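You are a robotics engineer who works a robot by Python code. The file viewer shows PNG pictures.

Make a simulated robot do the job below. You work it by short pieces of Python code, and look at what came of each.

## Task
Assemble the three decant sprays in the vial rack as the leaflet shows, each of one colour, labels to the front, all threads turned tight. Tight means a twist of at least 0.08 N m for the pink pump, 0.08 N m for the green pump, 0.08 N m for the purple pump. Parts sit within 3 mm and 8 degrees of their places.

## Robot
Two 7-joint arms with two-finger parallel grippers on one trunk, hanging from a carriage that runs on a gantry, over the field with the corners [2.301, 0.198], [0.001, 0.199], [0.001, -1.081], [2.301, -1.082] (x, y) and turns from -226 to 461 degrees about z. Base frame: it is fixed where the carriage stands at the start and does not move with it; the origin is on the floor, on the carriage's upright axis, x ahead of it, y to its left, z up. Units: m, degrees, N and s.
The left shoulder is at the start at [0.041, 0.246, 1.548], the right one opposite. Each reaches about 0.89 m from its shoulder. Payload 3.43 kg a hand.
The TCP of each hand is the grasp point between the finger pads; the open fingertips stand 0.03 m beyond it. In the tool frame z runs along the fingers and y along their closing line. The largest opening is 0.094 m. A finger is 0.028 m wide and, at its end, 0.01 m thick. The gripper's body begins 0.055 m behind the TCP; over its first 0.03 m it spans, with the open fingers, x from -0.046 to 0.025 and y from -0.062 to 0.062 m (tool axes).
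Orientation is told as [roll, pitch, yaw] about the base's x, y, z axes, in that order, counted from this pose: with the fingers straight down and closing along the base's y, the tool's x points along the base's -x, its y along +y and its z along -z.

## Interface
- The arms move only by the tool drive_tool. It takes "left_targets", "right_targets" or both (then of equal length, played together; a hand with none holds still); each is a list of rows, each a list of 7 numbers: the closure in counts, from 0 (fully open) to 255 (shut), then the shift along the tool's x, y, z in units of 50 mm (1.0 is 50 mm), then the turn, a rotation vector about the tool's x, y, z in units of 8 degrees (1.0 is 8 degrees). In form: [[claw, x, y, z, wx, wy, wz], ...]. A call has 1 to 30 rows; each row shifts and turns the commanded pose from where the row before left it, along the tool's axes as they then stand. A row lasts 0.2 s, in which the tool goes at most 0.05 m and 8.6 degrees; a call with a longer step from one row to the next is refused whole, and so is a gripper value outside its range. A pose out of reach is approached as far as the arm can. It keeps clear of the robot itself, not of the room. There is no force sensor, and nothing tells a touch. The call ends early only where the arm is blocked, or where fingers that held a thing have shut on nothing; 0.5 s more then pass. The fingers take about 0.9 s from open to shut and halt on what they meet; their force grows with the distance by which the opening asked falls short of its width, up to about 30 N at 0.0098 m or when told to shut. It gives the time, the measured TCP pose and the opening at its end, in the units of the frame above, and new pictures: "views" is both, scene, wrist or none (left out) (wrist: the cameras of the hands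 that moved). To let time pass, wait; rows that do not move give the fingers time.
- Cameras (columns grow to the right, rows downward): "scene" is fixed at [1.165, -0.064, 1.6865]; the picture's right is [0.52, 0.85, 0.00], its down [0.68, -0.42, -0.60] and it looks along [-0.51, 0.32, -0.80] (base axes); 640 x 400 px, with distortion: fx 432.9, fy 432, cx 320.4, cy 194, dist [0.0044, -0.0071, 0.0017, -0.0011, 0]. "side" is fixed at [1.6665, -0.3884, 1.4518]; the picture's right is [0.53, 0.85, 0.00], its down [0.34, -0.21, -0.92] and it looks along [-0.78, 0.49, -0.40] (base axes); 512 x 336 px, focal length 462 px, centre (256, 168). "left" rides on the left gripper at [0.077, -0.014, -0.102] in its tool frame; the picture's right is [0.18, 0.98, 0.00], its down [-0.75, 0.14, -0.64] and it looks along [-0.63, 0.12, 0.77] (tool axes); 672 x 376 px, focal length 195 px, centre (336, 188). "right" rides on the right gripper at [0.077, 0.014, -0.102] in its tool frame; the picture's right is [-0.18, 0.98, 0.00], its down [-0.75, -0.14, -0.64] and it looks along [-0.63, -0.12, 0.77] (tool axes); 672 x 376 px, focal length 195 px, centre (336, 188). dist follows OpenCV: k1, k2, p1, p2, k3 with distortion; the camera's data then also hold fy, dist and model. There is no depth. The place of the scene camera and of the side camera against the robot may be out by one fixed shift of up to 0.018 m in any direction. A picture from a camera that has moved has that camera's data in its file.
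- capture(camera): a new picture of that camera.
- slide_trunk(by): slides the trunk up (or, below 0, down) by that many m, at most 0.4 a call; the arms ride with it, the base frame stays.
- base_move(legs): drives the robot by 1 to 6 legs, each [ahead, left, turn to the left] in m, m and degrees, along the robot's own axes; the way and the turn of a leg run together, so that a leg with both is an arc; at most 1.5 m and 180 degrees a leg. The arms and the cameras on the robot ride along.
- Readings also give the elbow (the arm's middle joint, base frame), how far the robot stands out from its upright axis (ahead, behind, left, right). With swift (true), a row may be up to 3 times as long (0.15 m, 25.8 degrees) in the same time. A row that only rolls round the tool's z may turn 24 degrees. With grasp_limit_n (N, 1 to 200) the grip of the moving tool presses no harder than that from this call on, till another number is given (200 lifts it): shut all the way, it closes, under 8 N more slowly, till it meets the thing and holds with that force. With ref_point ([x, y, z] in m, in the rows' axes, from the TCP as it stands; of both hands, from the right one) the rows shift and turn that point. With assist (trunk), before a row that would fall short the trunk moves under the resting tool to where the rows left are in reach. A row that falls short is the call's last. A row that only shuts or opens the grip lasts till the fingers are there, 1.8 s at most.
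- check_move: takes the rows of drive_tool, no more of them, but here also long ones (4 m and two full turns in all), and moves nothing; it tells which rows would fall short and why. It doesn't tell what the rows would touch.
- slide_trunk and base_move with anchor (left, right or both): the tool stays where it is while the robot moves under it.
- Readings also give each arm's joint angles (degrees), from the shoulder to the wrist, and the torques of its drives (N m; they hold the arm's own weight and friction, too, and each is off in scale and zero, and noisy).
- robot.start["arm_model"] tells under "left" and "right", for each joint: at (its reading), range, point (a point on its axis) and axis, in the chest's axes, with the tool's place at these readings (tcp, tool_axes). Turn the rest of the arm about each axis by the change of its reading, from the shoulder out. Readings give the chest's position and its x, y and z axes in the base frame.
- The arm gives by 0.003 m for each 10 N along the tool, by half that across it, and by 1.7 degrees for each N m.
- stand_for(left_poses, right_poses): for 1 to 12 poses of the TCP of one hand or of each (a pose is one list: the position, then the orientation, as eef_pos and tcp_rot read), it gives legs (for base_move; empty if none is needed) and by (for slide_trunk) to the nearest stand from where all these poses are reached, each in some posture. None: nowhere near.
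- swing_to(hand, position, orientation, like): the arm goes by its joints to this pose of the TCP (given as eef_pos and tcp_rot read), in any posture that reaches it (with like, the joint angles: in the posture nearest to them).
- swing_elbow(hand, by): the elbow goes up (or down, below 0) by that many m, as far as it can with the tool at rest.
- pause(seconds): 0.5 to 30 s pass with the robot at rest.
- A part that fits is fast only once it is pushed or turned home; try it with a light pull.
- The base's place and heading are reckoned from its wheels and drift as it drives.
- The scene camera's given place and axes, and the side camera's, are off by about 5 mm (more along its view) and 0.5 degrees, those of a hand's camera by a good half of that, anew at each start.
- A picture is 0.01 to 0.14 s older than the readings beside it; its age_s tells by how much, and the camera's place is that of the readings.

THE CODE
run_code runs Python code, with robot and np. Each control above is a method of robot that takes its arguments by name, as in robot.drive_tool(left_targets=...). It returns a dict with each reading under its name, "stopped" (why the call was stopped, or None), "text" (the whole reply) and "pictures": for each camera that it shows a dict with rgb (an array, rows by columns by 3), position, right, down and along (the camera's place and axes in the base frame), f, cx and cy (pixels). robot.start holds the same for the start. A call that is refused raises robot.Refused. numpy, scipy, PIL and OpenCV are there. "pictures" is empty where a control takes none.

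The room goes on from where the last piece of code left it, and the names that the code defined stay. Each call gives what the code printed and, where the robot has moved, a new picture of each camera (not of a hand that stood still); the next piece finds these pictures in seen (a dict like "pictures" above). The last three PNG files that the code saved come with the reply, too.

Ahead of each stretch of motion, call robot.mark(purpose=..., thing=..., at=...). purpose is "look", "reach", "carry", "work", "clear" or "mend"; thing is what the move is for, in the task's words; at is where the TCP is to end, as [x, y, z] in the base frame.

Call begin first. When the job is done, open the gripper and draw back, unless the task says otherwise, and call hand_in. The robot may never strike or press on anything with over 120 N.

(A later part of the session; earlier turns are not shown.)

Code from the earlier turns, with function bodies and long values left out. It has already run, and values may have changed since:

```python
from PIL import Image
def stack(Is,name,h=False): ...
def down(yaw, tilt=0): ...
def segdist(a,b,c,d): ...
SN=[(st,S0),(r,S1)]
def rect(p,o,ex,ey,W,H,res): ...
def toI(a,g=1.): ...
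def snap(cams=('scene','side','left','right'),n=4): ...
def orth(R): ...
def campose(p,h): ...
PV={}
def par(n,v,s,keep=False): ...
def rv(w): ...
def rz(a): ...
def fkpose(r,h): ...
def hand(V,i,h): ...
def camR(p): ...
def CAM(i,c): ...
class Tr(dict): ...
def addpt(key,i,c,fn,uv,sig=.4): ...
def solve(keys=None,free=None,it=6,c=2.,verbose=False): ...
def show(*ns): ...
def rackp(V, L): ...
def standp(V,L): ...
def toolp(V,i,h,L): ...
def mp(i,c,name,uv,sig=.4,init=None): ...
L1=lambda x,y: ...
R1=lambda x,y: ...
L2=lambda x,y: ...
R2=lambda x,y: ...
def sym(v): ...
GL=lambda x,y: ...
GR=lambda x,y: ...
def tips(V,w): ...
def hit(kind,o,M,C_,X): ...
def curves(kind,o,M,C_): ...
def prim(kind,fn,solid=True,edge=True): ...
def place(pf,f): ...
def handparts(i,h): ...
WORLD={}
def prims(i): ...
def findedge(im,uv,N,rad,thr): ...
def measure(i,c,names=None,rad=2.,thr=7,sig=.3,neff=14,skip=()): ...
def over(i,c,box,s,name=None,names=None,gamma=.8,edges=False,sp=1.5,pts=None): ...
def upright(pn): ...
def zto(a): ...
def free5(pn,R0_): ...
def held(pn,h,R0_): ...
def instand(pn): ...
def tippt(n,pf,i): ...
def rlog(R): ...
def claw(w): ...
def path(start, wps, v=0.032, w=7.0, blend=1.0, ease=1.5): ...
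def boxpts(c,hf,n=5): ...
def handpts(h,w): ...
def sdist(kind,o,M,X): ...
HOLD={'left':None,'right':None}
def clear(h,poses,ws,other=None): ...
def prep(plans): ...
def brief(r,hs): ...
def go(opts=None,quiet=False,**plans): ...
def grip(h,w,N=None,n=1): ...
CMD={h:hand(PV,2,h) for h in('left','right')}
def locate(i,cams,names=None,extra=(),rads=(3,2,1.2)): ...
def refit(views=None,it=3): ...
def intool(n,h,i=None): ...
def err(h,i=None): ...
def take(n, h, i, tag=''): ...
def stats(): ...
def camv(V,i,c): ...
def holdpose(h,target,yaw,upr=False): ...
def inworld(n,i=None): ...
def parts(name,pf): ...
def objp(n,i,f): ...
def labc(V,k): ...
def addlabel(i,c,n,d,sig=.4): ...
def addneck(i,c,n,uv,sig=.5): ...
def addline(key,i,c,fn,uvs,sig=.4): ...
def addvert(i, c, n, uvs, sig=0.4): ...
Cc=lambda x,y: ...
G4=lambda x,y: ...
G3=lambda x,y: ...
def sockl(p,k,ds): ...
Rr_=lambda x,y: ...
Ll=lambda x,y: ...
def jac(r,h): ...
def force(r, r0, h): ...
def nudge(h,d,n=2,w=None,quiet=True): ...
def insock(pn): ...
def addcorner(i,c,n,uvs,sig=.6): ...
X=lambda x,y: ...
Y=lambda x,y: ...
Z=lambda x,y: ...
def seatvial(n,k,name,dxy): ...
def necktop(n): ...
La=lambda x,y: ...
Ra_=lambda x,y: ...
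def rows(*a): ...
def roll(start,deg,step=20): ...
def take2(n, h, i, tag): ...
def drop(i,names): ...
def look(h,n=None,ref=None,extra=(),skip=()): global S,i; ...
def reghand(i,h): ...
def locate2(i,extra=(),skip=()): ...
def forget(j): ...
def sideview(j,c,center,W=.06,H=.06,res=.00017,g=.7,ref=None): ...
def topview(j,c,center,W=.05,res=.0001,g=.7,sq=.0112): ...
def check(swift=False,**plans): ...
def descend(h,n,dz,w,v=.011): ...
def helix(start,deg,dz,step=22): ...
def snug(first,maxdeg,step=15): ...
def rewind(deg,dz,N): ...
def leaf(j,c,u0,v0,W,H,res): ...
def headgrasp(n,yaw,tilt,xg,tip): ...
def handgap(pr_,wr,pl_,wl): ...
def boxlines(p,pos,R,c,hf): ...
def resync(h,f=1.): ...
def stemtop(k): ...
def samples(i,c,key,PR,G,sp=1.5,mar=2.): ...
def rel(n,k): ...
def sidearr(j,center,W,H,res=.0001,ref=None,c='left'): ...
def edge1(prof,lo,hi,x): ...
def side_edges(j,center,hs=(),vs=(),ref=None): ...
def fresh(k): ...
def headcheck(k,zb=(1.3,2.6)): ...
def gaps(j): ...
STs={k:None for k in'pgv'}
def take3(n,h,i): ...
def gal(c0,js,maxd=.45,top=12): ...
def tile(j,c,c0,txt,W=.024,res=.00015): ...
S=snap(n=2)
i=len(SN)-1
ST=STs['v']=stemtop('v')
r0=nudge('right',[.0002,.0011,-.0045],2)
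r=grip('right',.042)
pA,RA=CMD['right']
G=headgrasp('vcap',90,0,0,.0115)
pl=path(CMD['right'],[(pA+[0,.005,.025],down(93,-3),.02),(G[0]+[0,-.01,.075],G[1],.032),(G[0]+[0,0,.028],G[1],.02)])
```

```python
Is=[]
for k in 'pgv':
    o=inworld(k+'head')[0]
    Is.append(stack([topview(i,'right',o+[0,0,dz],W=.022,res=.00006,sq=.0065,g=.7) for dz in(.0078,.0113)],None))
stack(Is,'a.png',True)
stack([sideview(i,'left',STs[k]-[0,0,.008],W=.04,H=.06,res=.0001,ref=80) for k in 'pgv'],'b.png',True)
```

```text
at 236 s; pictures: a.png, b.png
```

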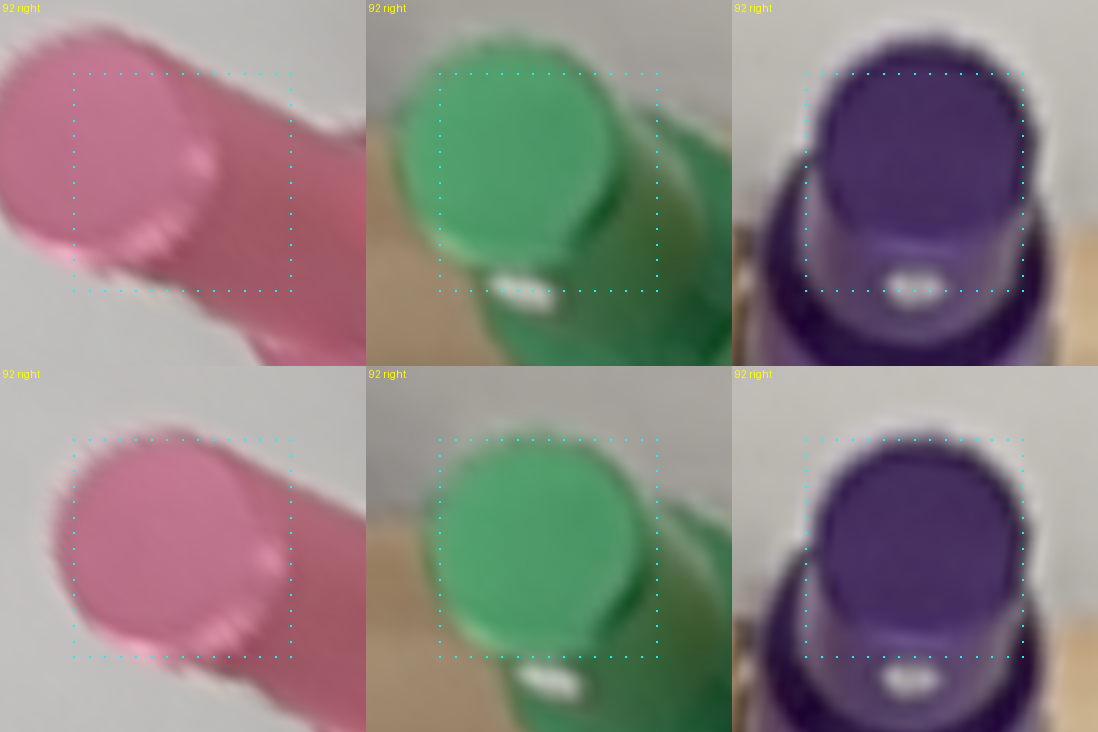

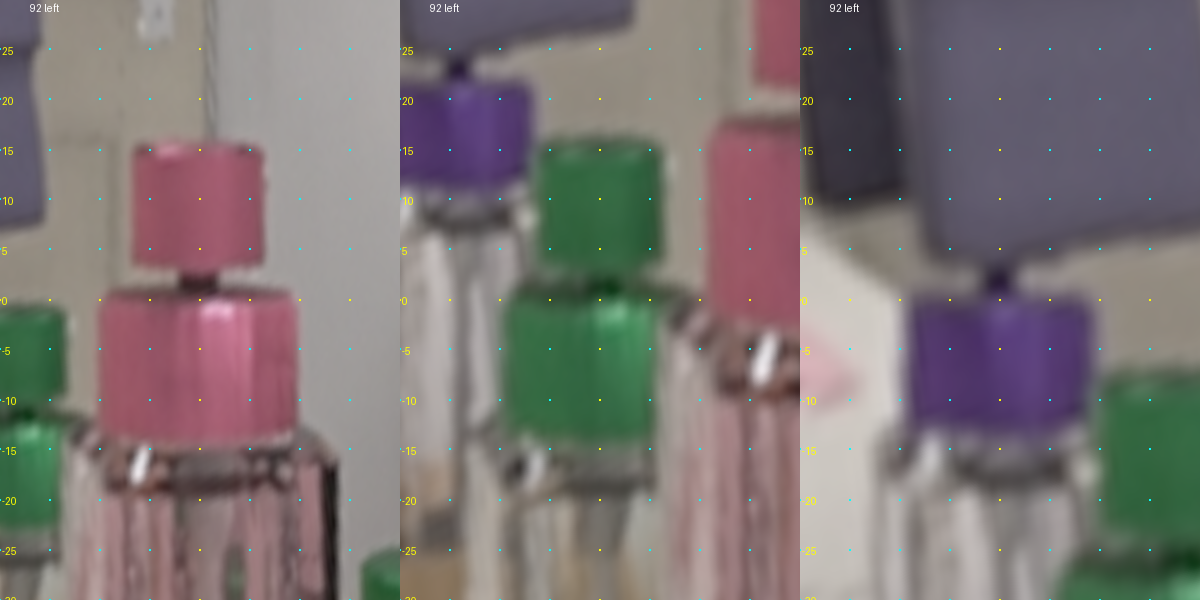

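```python
o=inworld('phead')[0];print(gal(o,range(73,93),.25))
stack([stack([topview(j,'right',STs['p']+[0,0,-.0047+dz],W=.022,res=.00006,sq=.0065,g=.9) for dz in(.0078,.0113)],None) for j in(76,79,82)],'a.png',True)
```

```text
[(73, 'left', np.float64(0.194), np.float64(0.13), 161, 7), (73, 'right', np.float64(0.149), np.float64(0.146), -14, 62), (74, 'left', np.float64(0.194), np.float64(0.13), 161, 7), (75, 'left', np.float64(0.194), np.float64(0.13), 161, 7), (76, 'left', np.float64(0.194), np.float64(0.13), 161, 7), (76, 'right', np.float64(0.105), np.float64(0.082), -118, 75), (77, 'left', np.float64(0.194), np.float64(0.13), 161, 7), (77, 'right', np.float64(0.104), np.float64(0.081), -118, 75), (78, 'left', np.float64(0.194), np.float64(0.13), 161, 7), (78, 'right', np.float64(0.103), np.float64(0.081), -120, 74), (79, 'left', np.float64(0.194), np.float64(0.13), 161, 7), (79, 'right', np.float64(0.1), np.float64(0.08), -119, 74), (80, 'left', np.float64(0.194), np.float64(0.13), 161, 7), (80, 'right', np.float64(0.099), np.float64(0.079), -120, 74), (81, 'left', np.float64(0.194), np.float64(0.13), 161, 7), (81, 'right', np.float64(0.1), np.float64(0.079), -119, 74), (82, 'left', np.float64(0.194), np.float64(0.13), 161, 7), (82, 'right', np.float64(0.098), np.float64(0.077), -117, 74), (83, 'left', np.float64(0.186), np.float64(0.117), 163, 6), (84, 'left', np.float64(0.194), np.float64(0.13), 161, 7), (85, 'left', np.float64(0.194), np.float64(0.13), 161, 7), (86, 'left', np.float64(0.194), np.float64(0.13), 161, 7), (87, 'left', np.float64(0.194), np.float64(0.13), 161, 7), (87, 'right', np.float64(0.205), np.float64(0.136), -24, 41), (88, 'left', np.float64(0.194), np.float64(0.13), 161, 7), (88, 'right', np.float64(0.201), np.float64(0.131), -24, 40), (89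, 'left', np.float64(0.194), np.float64(0.13), 161, 7), (89, 'right', np.float64(0.199), np.float64(0.128), -24, 39), (90, 'left', np.float64(0.194), np.float64(0.13), 161, 7), (90, 'right', np.float64(0.198), np.float64(0.127), -23, 39), (91, 'left', np.float64(0.194), np.float64(0.13), 161, 7), (91, 'right', np.float64(0.199), np.float64(0.128), -24, 39), (92, 'left', np.float64(0.194), np.float64(0.13), 161, 7), (92, 'right', np.float64(0.198), np.float64(0.127), -24, 39)]
at 236 s; pictures: a.png
```

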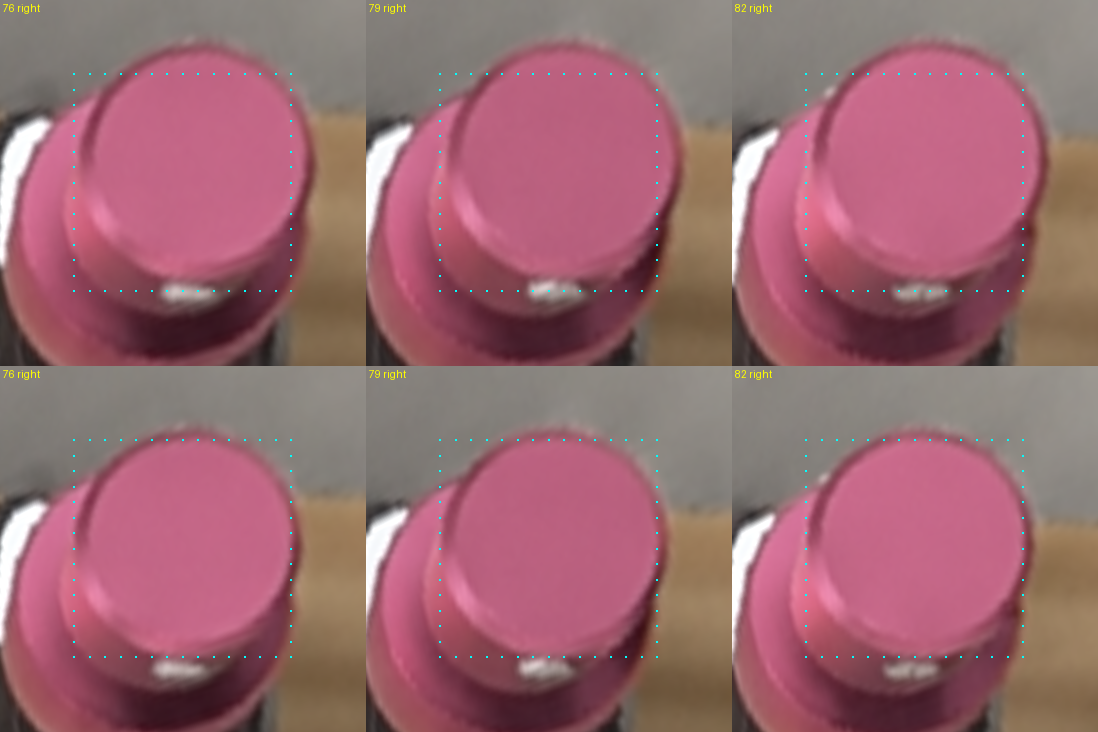

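```python
robot.mark(purpose='reach',thing='purple cap',at=G[0].tolist())
r=go(right=(pl,.042))
print([k for k in PV if isinstance(k,str) and 'cap' in k],PV['cap'])
look('right','vcap',np.array([.8287,.3288,.8]),extra=['vcap0']);print(intool('vcap','right'))
stack([over(i,'right',(295,110,375,190),7,sp=2.5,gamma=.7)],'a.png',True)
```

```text
right t 238.5 pos [0.83   0.3298 0.8679] [0.0, 0.1, 89.9] eef-cmd [ 1.3  1.  -1.7] fk-cmd [-0.3  0.  -1.3] rot [-0.1  0.  -0.1] w 0.0424 
   q [10.1, -9.0, -28.6, 64.6, 13.5, -77.5, 2.0] tau [11.68, -6.22, -0.69, 7.8, 0.0, -0.13, 0.09] trunk 0.06
{"right joints allow a turn about the tool's z of": [0.0, -330.0]}
['pgcap top', 'ppcap top', 'pvcap mid', 'cap', 'gcap0', 'pcap0', 'vcap0'] [0.0125 0.0326]
snap 93
fit 93 ['left', 'right'] 986 median px 0.14
vcap rel [ 0.11 -0.09  0.1 ] axis [0. 0. 1.] err [ 0.67  0.09 -2.15]
(array([0.0003, 0.0004, 0.0673]), array([-0.0014,  0.0016, -1.    ]))
at 238 s; pictures: scene, right, side, a.png
```

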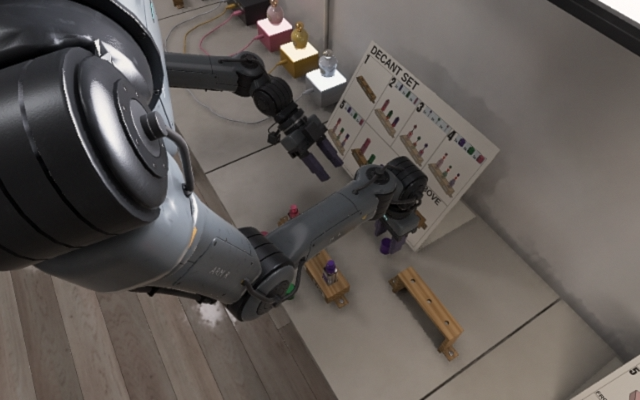

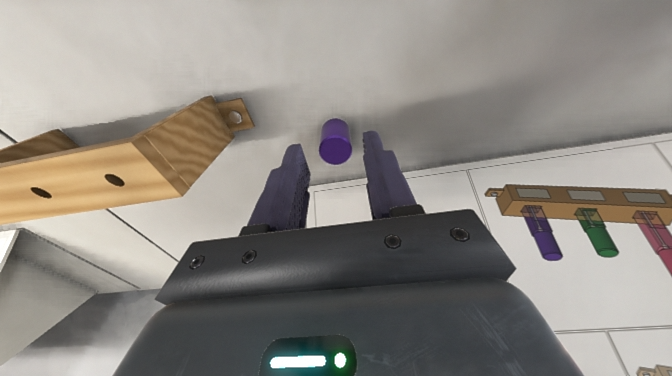

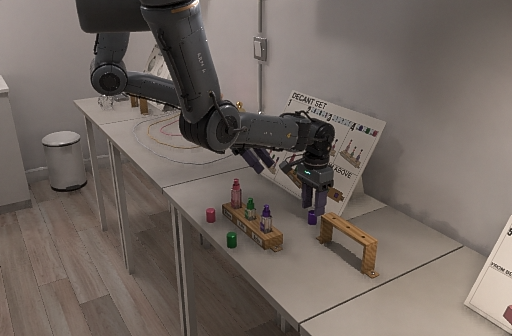

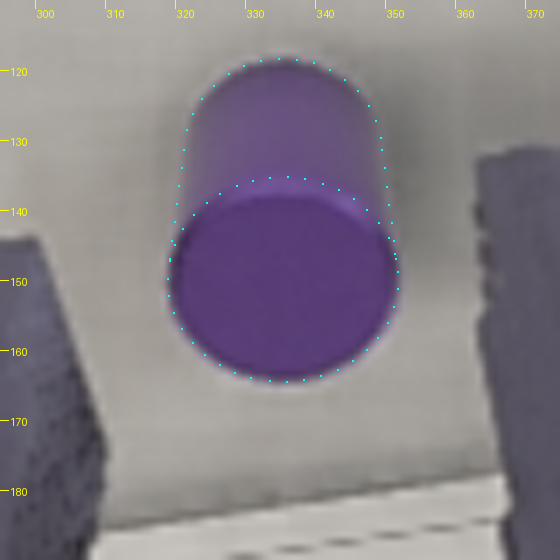

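```python
r=descend('right','vcap',.0415,.036)
r=grip('right',0,30);S=snap(n=2);i=len(SN)-1;take3('vcap','right',i)
print(intool('vcap','right'))
stack([over(i,'right',(295,120,375,200),7,sp=2.5,gamma=.6)],'a.png',True)
ST=STs['v']=np.array([.8353,.1730,.8939])
pA,RA=CMD['right'];Tf,Rf=holdpose('right',ST+[0,.0008,.012],90)
pl=path(CMD['right'],[(pA+[0,0,.04],RA,.025),(np.r_[Tf[0],Tf[1]+.07,Tf[2]+.012],Rf,.034),(Tf+[0,0,.012],Rf,.025),(Tf,Rf,.009)])
check(right=(pl,0))
```

```text
{'vcap': (4.8, 0), 'table': (13.7, 0)}
right t 240.3 pos [0.8297 0.328  0.8424] [0.0, 0.2, 89.9] eef-cmd [ 1.6 -0.6 -1.4] fk-cmd [-0.3  0.3 -1.3] rot [-0.2  0.  -0.1] w 0.0247 
   q [11.8, -9.5, -27.8, 58.0, 9.2, -72.7, 5.9] tau [13.34, -6.59, -0.29, 7.38, -0.09, -0.12, 0.01] trunk 0.06
{"right joints allow a turn about the tool's z of": [0.0, -320.0]}
snap 94
fit 94 ['left', 'right'] 768 median px 0.14
fit 94 ['left', 'right'] 877 median px 0.14
before [-0.9 -0.8 41.7] vcap_ina [-0.4 -0.1 41.7 -0.4 -0.1] +- [0.2 0.1 0.2 3.5 3.4]
(array([-0.0004, -0.0001,  0.0417]), array([ 0.0007, -0.0004, -1.    ]))
rows 12 right clearance {'table': (19.4, 0), 'held-table': (7.7, 0), 'held-vhead': (7.2, 11), 'held-vpump': (15.5, 11), 'vhead': (18.1, 11), 'held-vvial': (25.0, 11)}
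every row is in reach
at 240 s; pictures: scene, right, side, a.png
```

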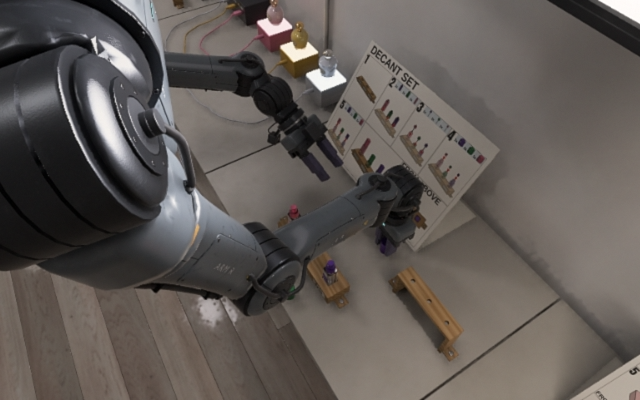

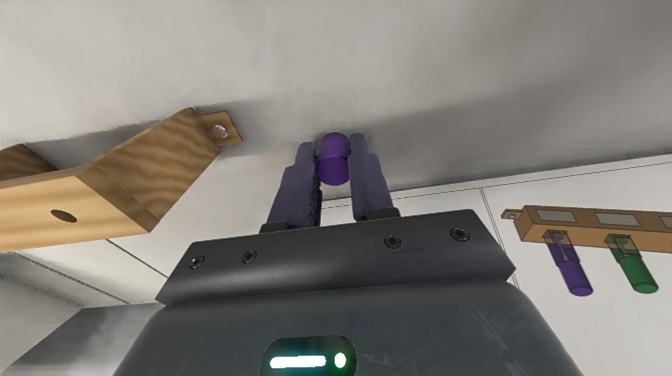

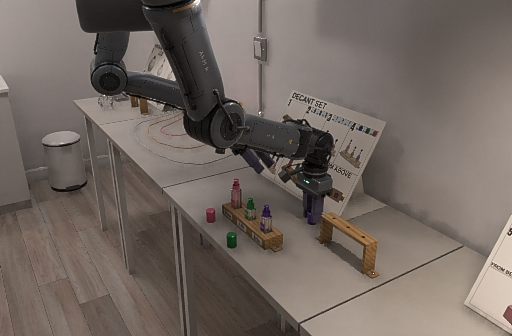

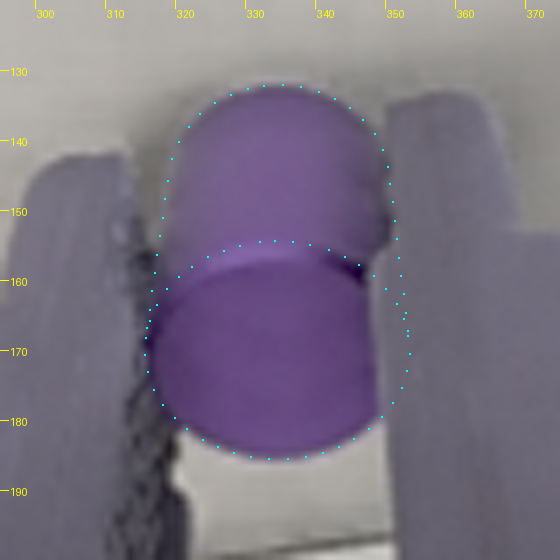

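```python
def capcheck(k,skip=()):
    look('right',k+'cap',ST,extra=[k+'cap_ina'],skip=skip)
    o_=inworld(k+'cap')[0];z=(o_-ST)[2]*1000
    if z>-14:
        e=side_edges(i,ST,hs=[(-20,-16,-12,-8),(-20,-16,8,12),(z+2,z+6,-16,-9.5),(z+2,z+6,9.5,16)]);print(e,'lateral',round((e[2]+e[3]-e[0]-e[1])/2,2))
    show(k+'cap_ina')
    stack([sideview(i,'left',ST-[0,0,.005],W=.044,H=.056,res=.0001),over(i,'right',(300,105,370,195),6,sp=2.5,gamma=.7),topview(i,'right',np.r_[o_[:2],ST[2]-.0215],W=.036,res=.0001,sq=.0099,g=.6)],'a.png',True)
robot.mark(purpose='carry',thing='purple cap',at=(Tf-[0,0,.018]).tolist())
r0=r=go(right=(pl,0));capcheck('v')
```

```text
right t 243.0 pos [0.8348 0.1741 0.9447] [0.0, 0.2, 89.9] eef-cmd [-0.4  0.7 -2.9] fk-cmd [ 0.1 -0.8 -2.6] rot [-0.16  0.   -0.1 ] w 0.0246 
   q [-11.0, 10.4, -40.6, 107.2, 15.7, -92.4, 11.5] tau [4.8, -3.07, 0.64, 7.35, -0.03, -0.04, 0.07] trunk 0.06
{"right joints allow a turn about the tool's z of": [210.0, -250.0]}
snap 95
fit 95 ['left', 'right'] 1374 median px 0.2
vcap rel [-0.48  0.11  9.98] axis [0.0032 0.0013 1.    ] err [-0.55 -0.56 -2.06]
[-9.9, 9.74, -12.04, 12.15] lateral 0.14
vcap_ina [-0.3 -0.2 41.7 -2.  -0.6] +- [0.1 0.1 0.2 3.5 3.3]
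at 243 s; pictures: scene, right, side, a.png
```

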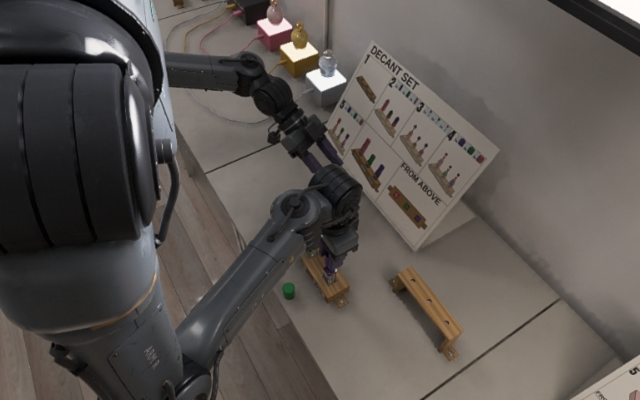

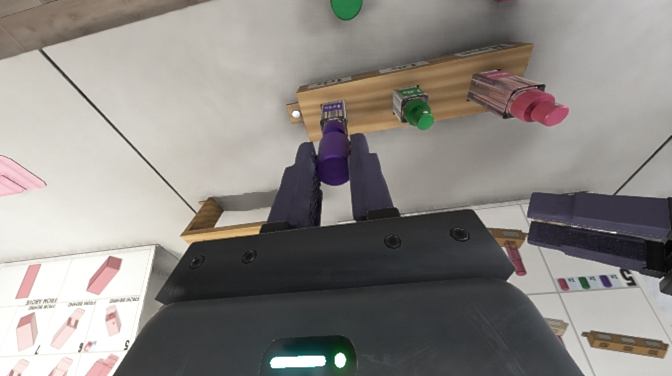

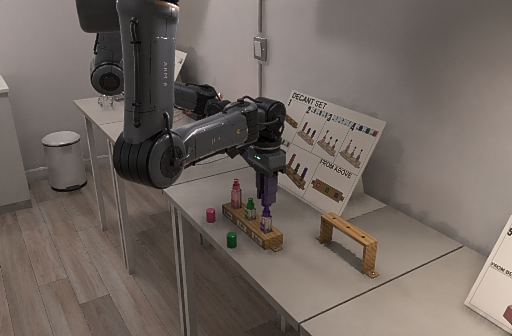

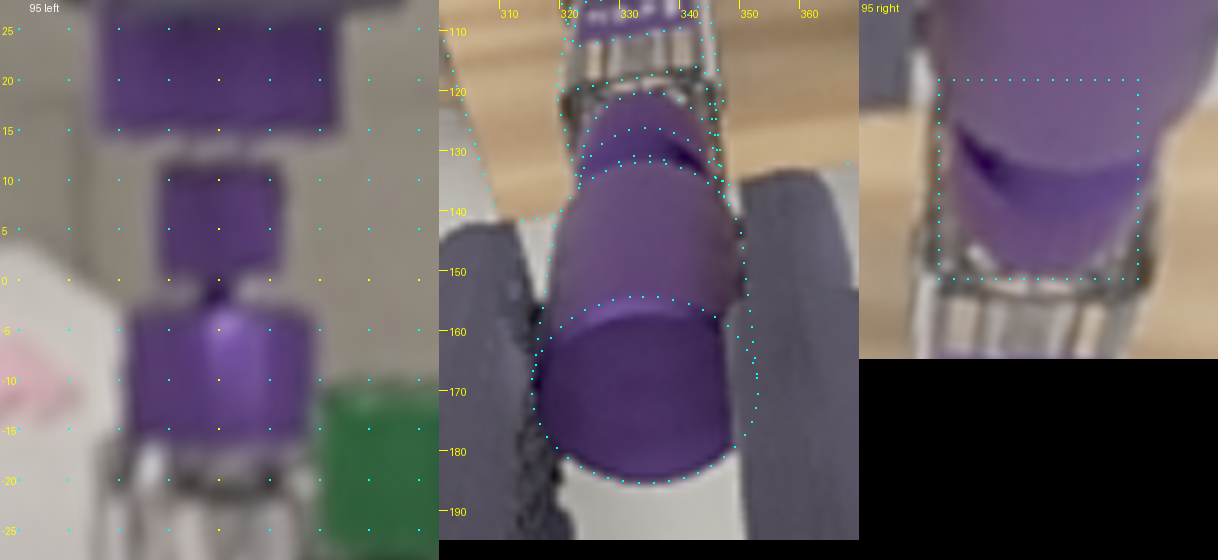

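```python
r0=r=nudge('right',[.0003,0,-.0162],3);capcheck('v',['vhead'])
```

```text
snap 96
fit 96 ['left', 'right'] 1343 median px 0.21
vcap rel [ 0.48 -0.12 -6.08] axis [0.0024 0.0001 1.    ] err [ 0.12 -1.07 -1.61]
[-10.0, 9.71, -12.13, 12.11] lateral 0.13
vcap_ina [-0.5 -0.2 42.  -1.  -1.2] +- [0.1 0.1 0.2 3.5 3.3]
at 244 s; pictures: scene, right, side, a.png
```

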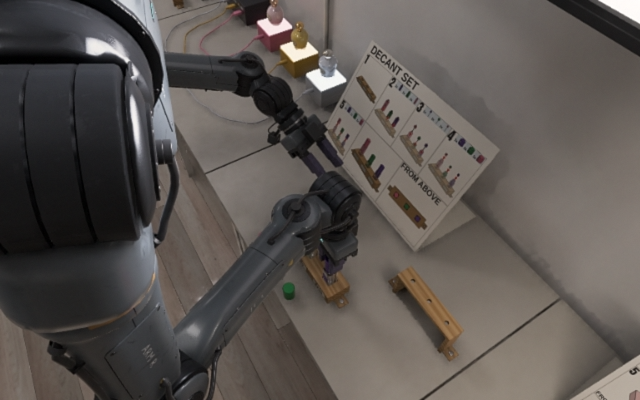

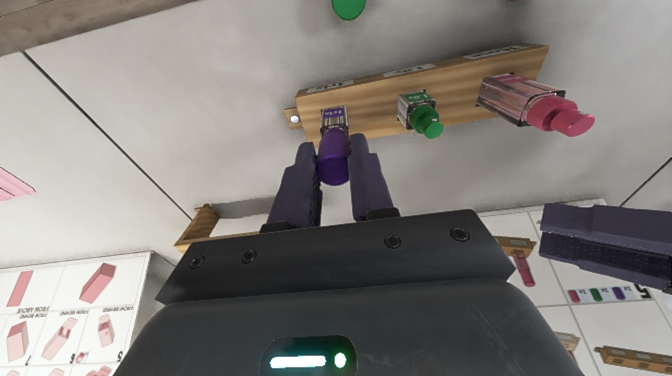

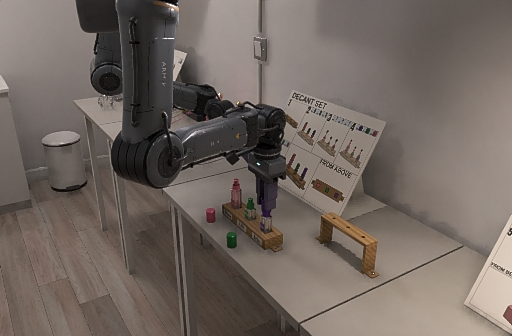

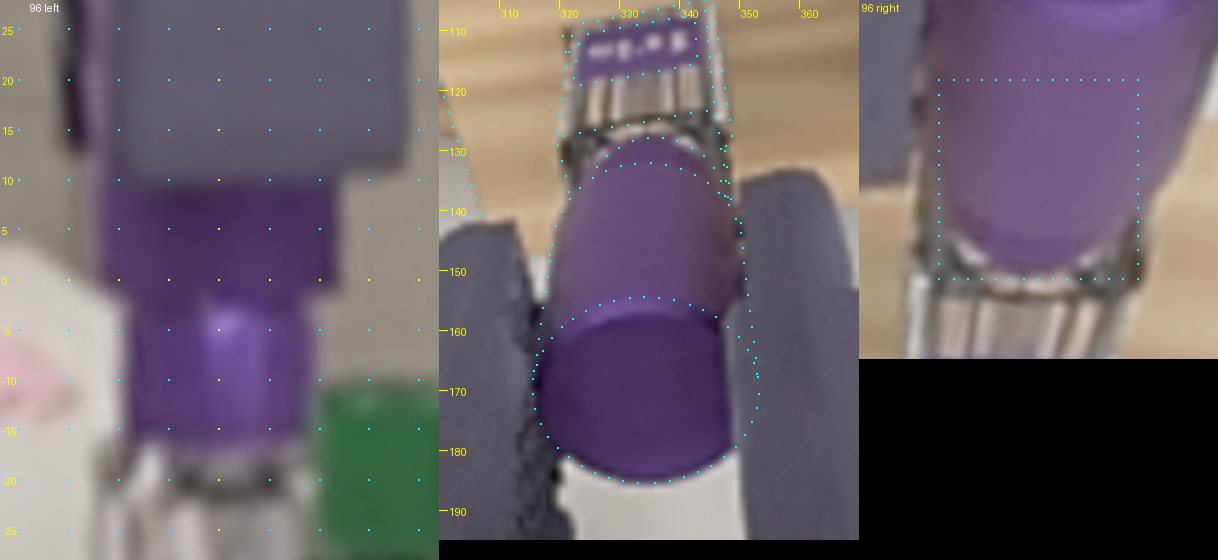

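```python
pA,RA=CMD['right']
robot.mark(purpose='work',thing='purple cap',at=(pA+[0,0,-.016]).tolist())
r=go(quiet=True,right=([(pA+[-.0004,0,-.001],RA),(pA+[-.0005,0,-.003],RA),(pA+[-.0005,0,-.006],RA)],0));print(force(r,r0,'right'))
capcheck('v',['vhead','vpump'])
```

```text
[ 0.2  0.5 -1.8]
snap 97
fit 97 ['left', 'right'] 1309 median px 0.2
vcap rel [ -0.15   0.53 -11.58] axis [ 0.0005 -0.0024  1.    ] err [-0.11 -0.58 -0.99]
[-9.98, 9.41, -12.76, 11.82] lateral -0.18
vcap_ina [-0.6 -0.3 42.1 -0.5  0. ] +- [0.1 0.1 0.2 3.5 3.4]
at 245 s; pictures: scene, right, side, a.png
```

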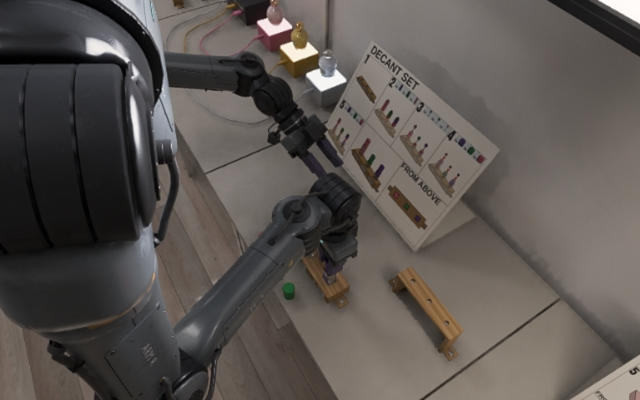

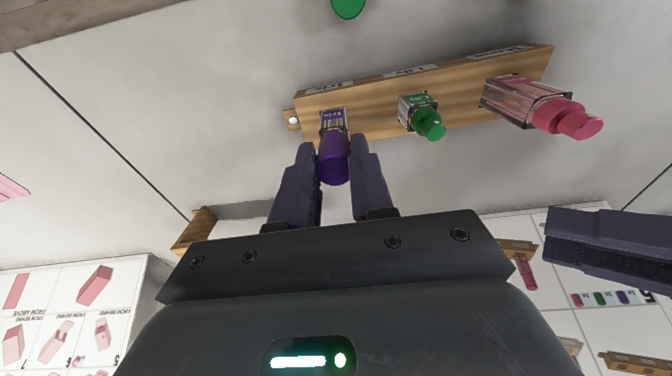

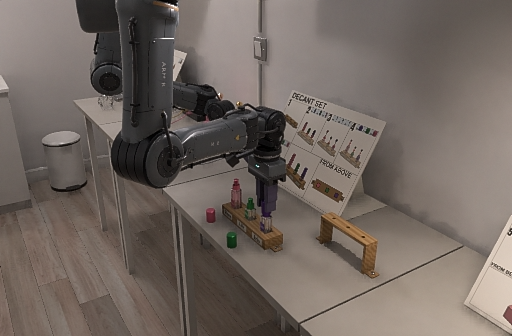

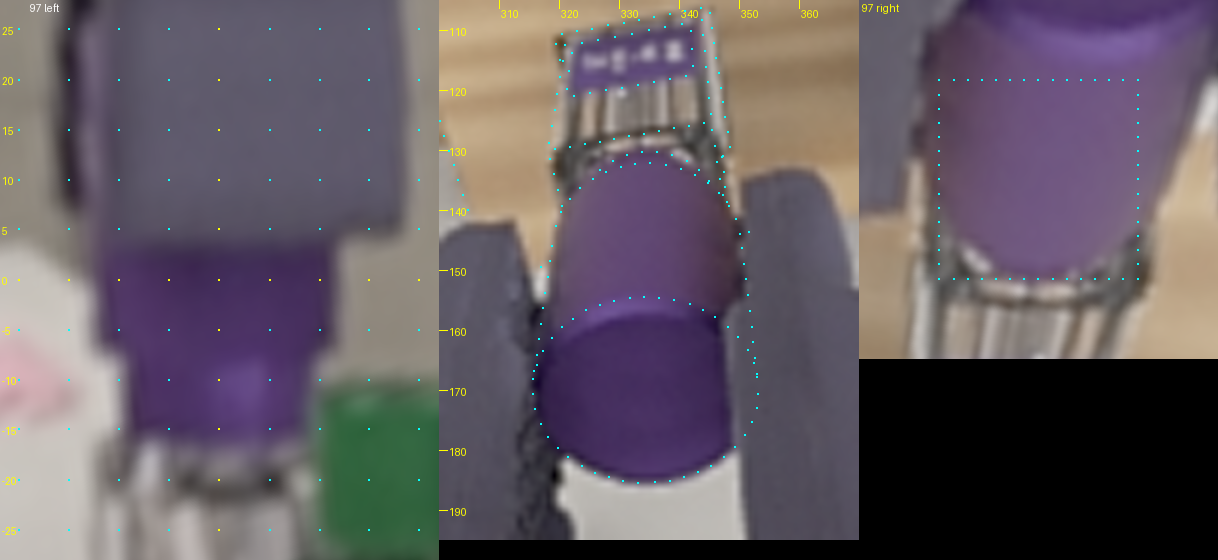

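```python
r=nudge('right',[0,-.0004,-.012],4);print(force(r,r0,'right'))
capcheck('v',['vhead','vpump'])
```

```text
[ -0.6   1.9 -10.6]
snap 98
fit 98 ['left', 'right'] 1336 median px 0.2
vcap rel [ -0.18   0.88 -19.6 ] axis [ 0.0017 -0.0029  1.    ] err [-0.11  0.26  2.77]
vcap_ina [-0.5 -0.3 41.9 -0.5 -0.7] +- [0.1 0.1 0.2 3.5 3.3]
at 246 s; pictures: scene, right, side, a.png
```

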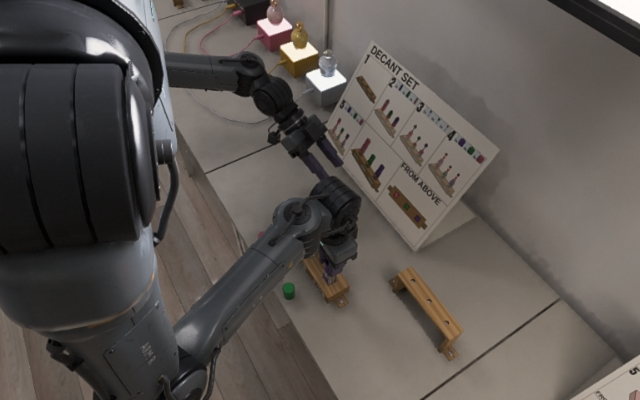

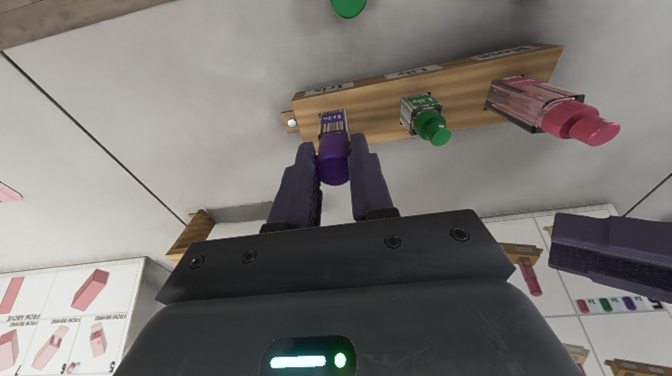

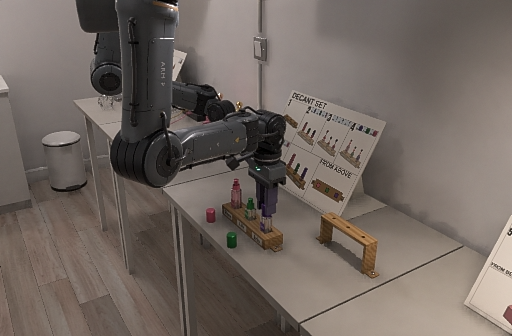

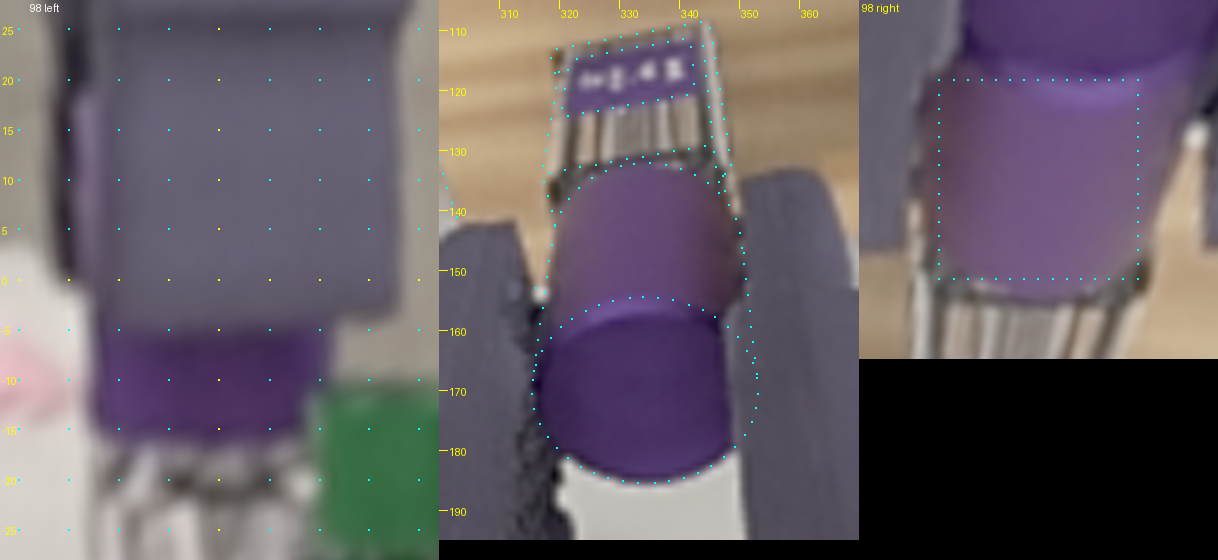

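```python
r=nudge('right',[0,-.0008,-.0028],2);print(force(r,r0,'right'))
capcheck('v',['vhead','vpump'])
print([side_edges(j,ST,vs=[(-6,4,-25,-18)],ref=64) for j in(95,98,i)])
```

```text
[ -2.2   4.1 -18.6]
snap 99
fit 99 ['left', 'right'] 1345 median px 0.21
vcap rel [ -0.03   0.36 -19.95] axis [-0.0009 -0.0014  1.    ] err [-0.08  0.62  5.19]
vcap_ina [-0.5 -0.3 41.9 -0.7 -0.8] +- [0.1 0.1 0.2 3.5 3.3]
[[-22.88], [-22.28], [-22.38]]
at 246 s; pictures: scene, side, a.png
```

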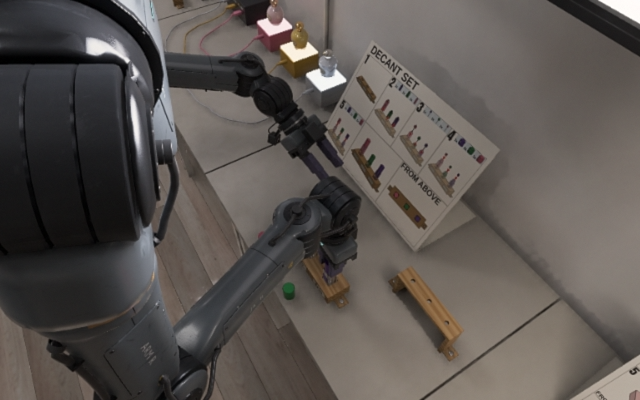

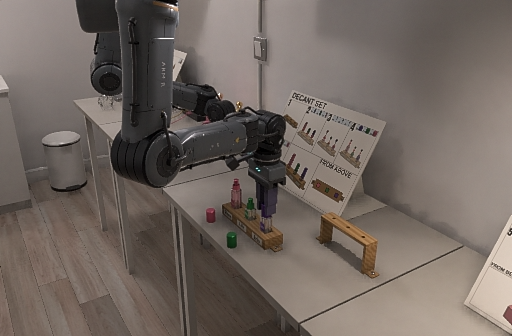

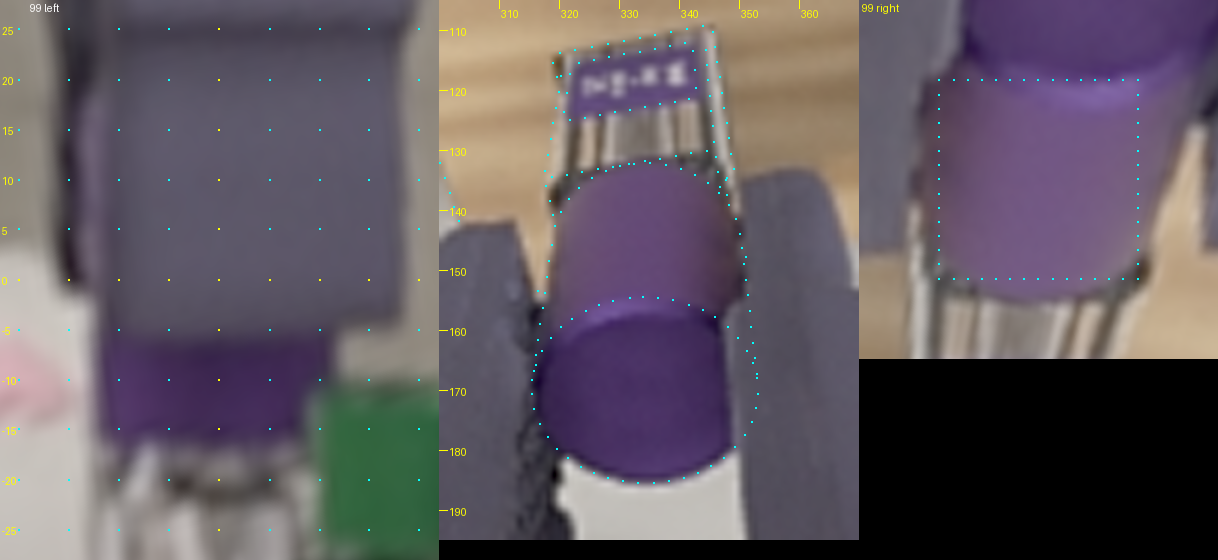

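```python
robot.mark(purpose='work',thing='purple cap (light pull to try the fit)',at=(CMD['right'][0]+[0,0,.0095]).tolist())
r=nudge('right',[0,.0006,.0095],3);print(force(r,r0,'right'))
look('right','vcap',ST,skip=['vpump','vvial','vhead'])
print([side_edges(j,ST,vs=[(-6,4,-25,-17)],ref=64) for j in(95,99,i)])
stack([sideview(j,'left',ST-[0,0,.022],W=.04,H=.05,res=.0001,ref=80) for j in (95,99,i)],'a.png',True)
stack([over(j,'right',(305,100,365,160),8,sp=250,gamma=.7) for j in (99,i)],'b.png',True)
```

```text
[ 0.3 -1.2  0.5]
snap 100
fit 100 ['left', 'right'] 1334 median px 0.2
vcap rel [  0.43  -0.14 -17.28] axis [ 0.0008 -0.0039  1.    ] err [ 0.46 -0.6  -1.64]
[[-22.88], [-22.38], [-24.66]]
at 247 s; pictures: scene, right, side, a.png, b.png
```

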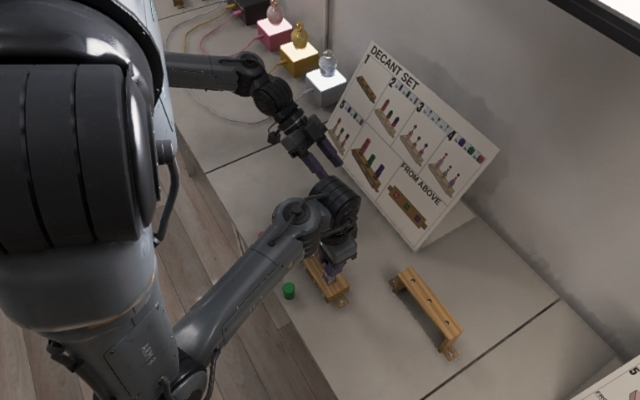

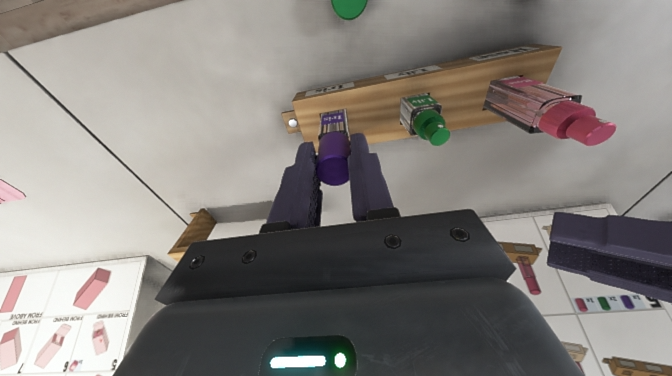

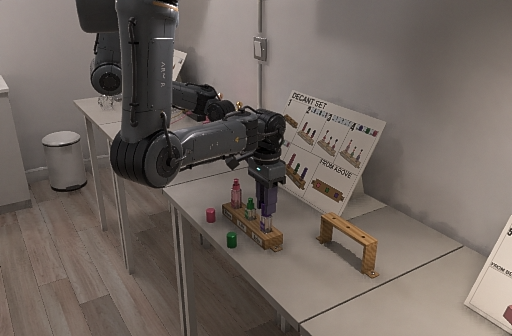

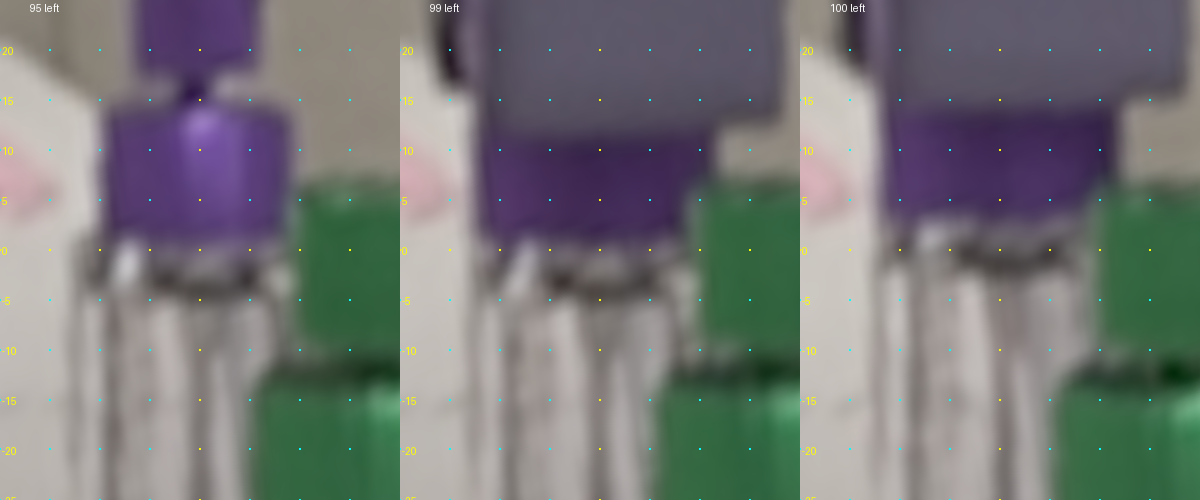

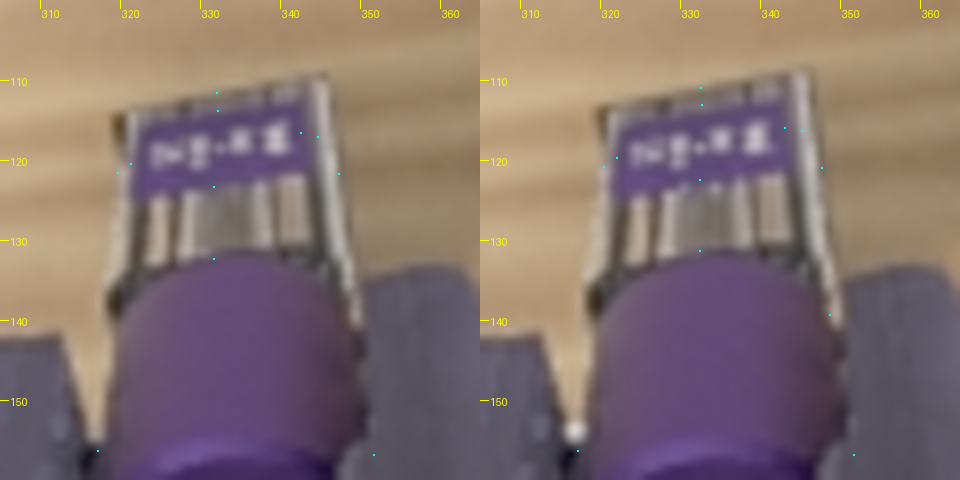

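```python
def capdone(k,d):
    robot.mark(purpose='clear',thing={'p':'pink','g':'green','v':'purple'}[k]+' cap',at=(CMD['right'][0]+d).tolist())
    nudge('right',d,2);grip('right',.044)
    HOLD['right']=None
    par(k+'cap1',np.r_[ST-[0,0,.0198],0,0],[.001,.001,.0007,.01,.01]);WORLD[k+'cap']=free5(k+'cap1',np.eye(3))
    HID.extend([k+'head',k+'pump'])
    look('right',k+'cap',ST,extra=[k+'cap1'],skip=HID)
HID=[]
capdone('v',np.array([-.0002,0,-.003]))
pA,RA=CMD['right'];G=headgrasp('gcap',90,0,0,.0115)
pl=path(CMD['right'],[(pA+[0,-.003,.036],RA,.02),(np.r_[G[0][:2]+[.002,.006],.935],G[1],.03),(G[0]+[0,0,.028],G[1],.02)])
ok=check(right=(pl,.042));print(clear('right',[G],[.036]))
```

```text
right t 248.9 pos [0.8374 0.1736 0.9179] [0.0, 0.1, 90.0] eef-cmd [2.6 0.8 0.8] fk-cmd [ 0.8 -0.2 -0.7] rot [-0.06 -0.    0.  ] w 0.0435 
   q [-11.8, 8.9, -39.1, 102.4, 15.0, -87.6, 10.4] tau [4.03, -2.9, 0.22, 7.85, -0.01, -0.11, 0.04] trunk 0.06
{"right joints allow a turn about the tool's z of": [220.0, -270.0]}
snap 101
fit 101 ['left', 'right'] 1393 median px 0.2
vcap rel [  0.3   -0.11 -19.78] axis [-0.003  -0.0037  1.    ] err [ 0.47 -0.39 -0.31]
rows 10 right clearance {'vcap': (7.7, 0), 'vhead': (14.0, 0), 'vpump': (12.6, 0), 'vvial': (17.5, 0), 'gcap': (10.9, 9)}
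every row is in reach
{'gcap': (5.5, 0), 'table': (11.5, 0)}
at 249 s; pictures: scene, right, side
```

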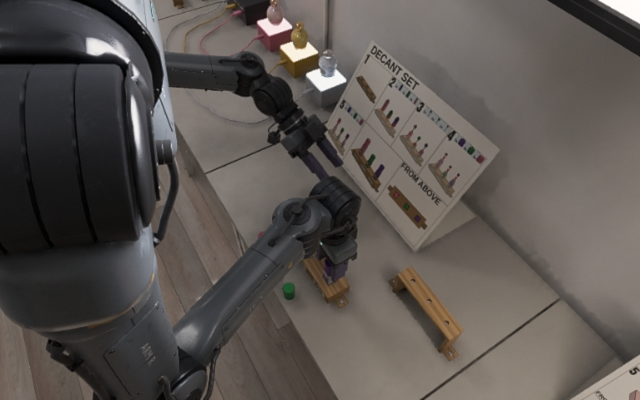

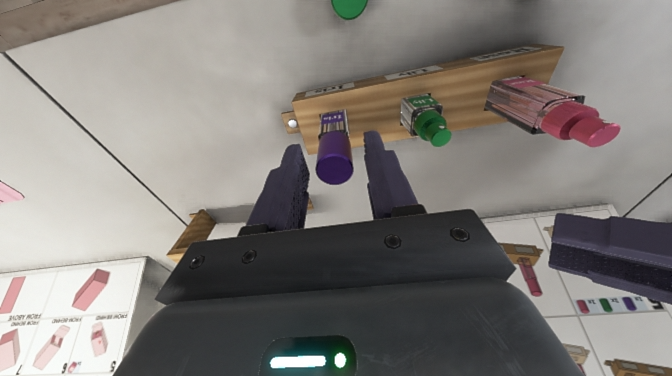

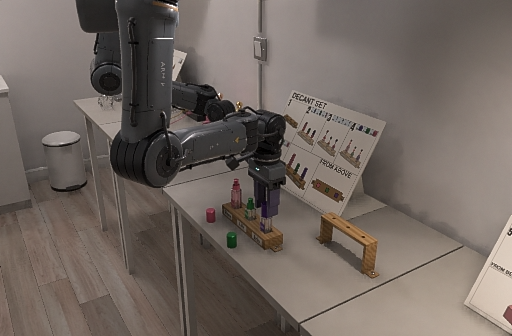

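```python
robot.mark(purpose='reach',thing='green cap',at=G[0].tolist())
r=go(right=(pl,.042))
look('right','gcap',np.array([.8094,.087,.8]),extra=['gcap0'],skip=HID);print(intool('gcap','right'))
stack([over(i,'right',(295,110,375,190),7,sp=2.5,gamma=.7)],'a.png',True)
```

```text
right t 251.3 pos [0.8106 0.0863 0.8672] [0.0, 0.2, 89.9] eef-cmd [ 1.2 -0.7 -2.4] fk-cmd [ 1.2 -1.  -2.4] rot [-0.2  0.  -0.1] w 0.0435 
   q [-18.2, 15.2, -47.7, 101.0, 16.7, -77.3, 18.6] tau [0.08, -2.04, 0.3, 8.01, -0.05, -0.02, -0.07] trunk 0.06
{"right joints allow a turn about the tool's z of": [110.0, -340.0]}
snap 102
fit 102 ['left', 'right'] 1060 median px 0.18
gcap rel [ 0.02 -0.09  0.1 ] axis [0. 0. 1.] err [ 0.25 -0.97 -2.14]
(array([-0.001 ,  0.0001,  0.0674]), array([ 0.002 ,  0.0009, -1.    ]))
at 251 s; pictures: scene, right, side, a.png
```

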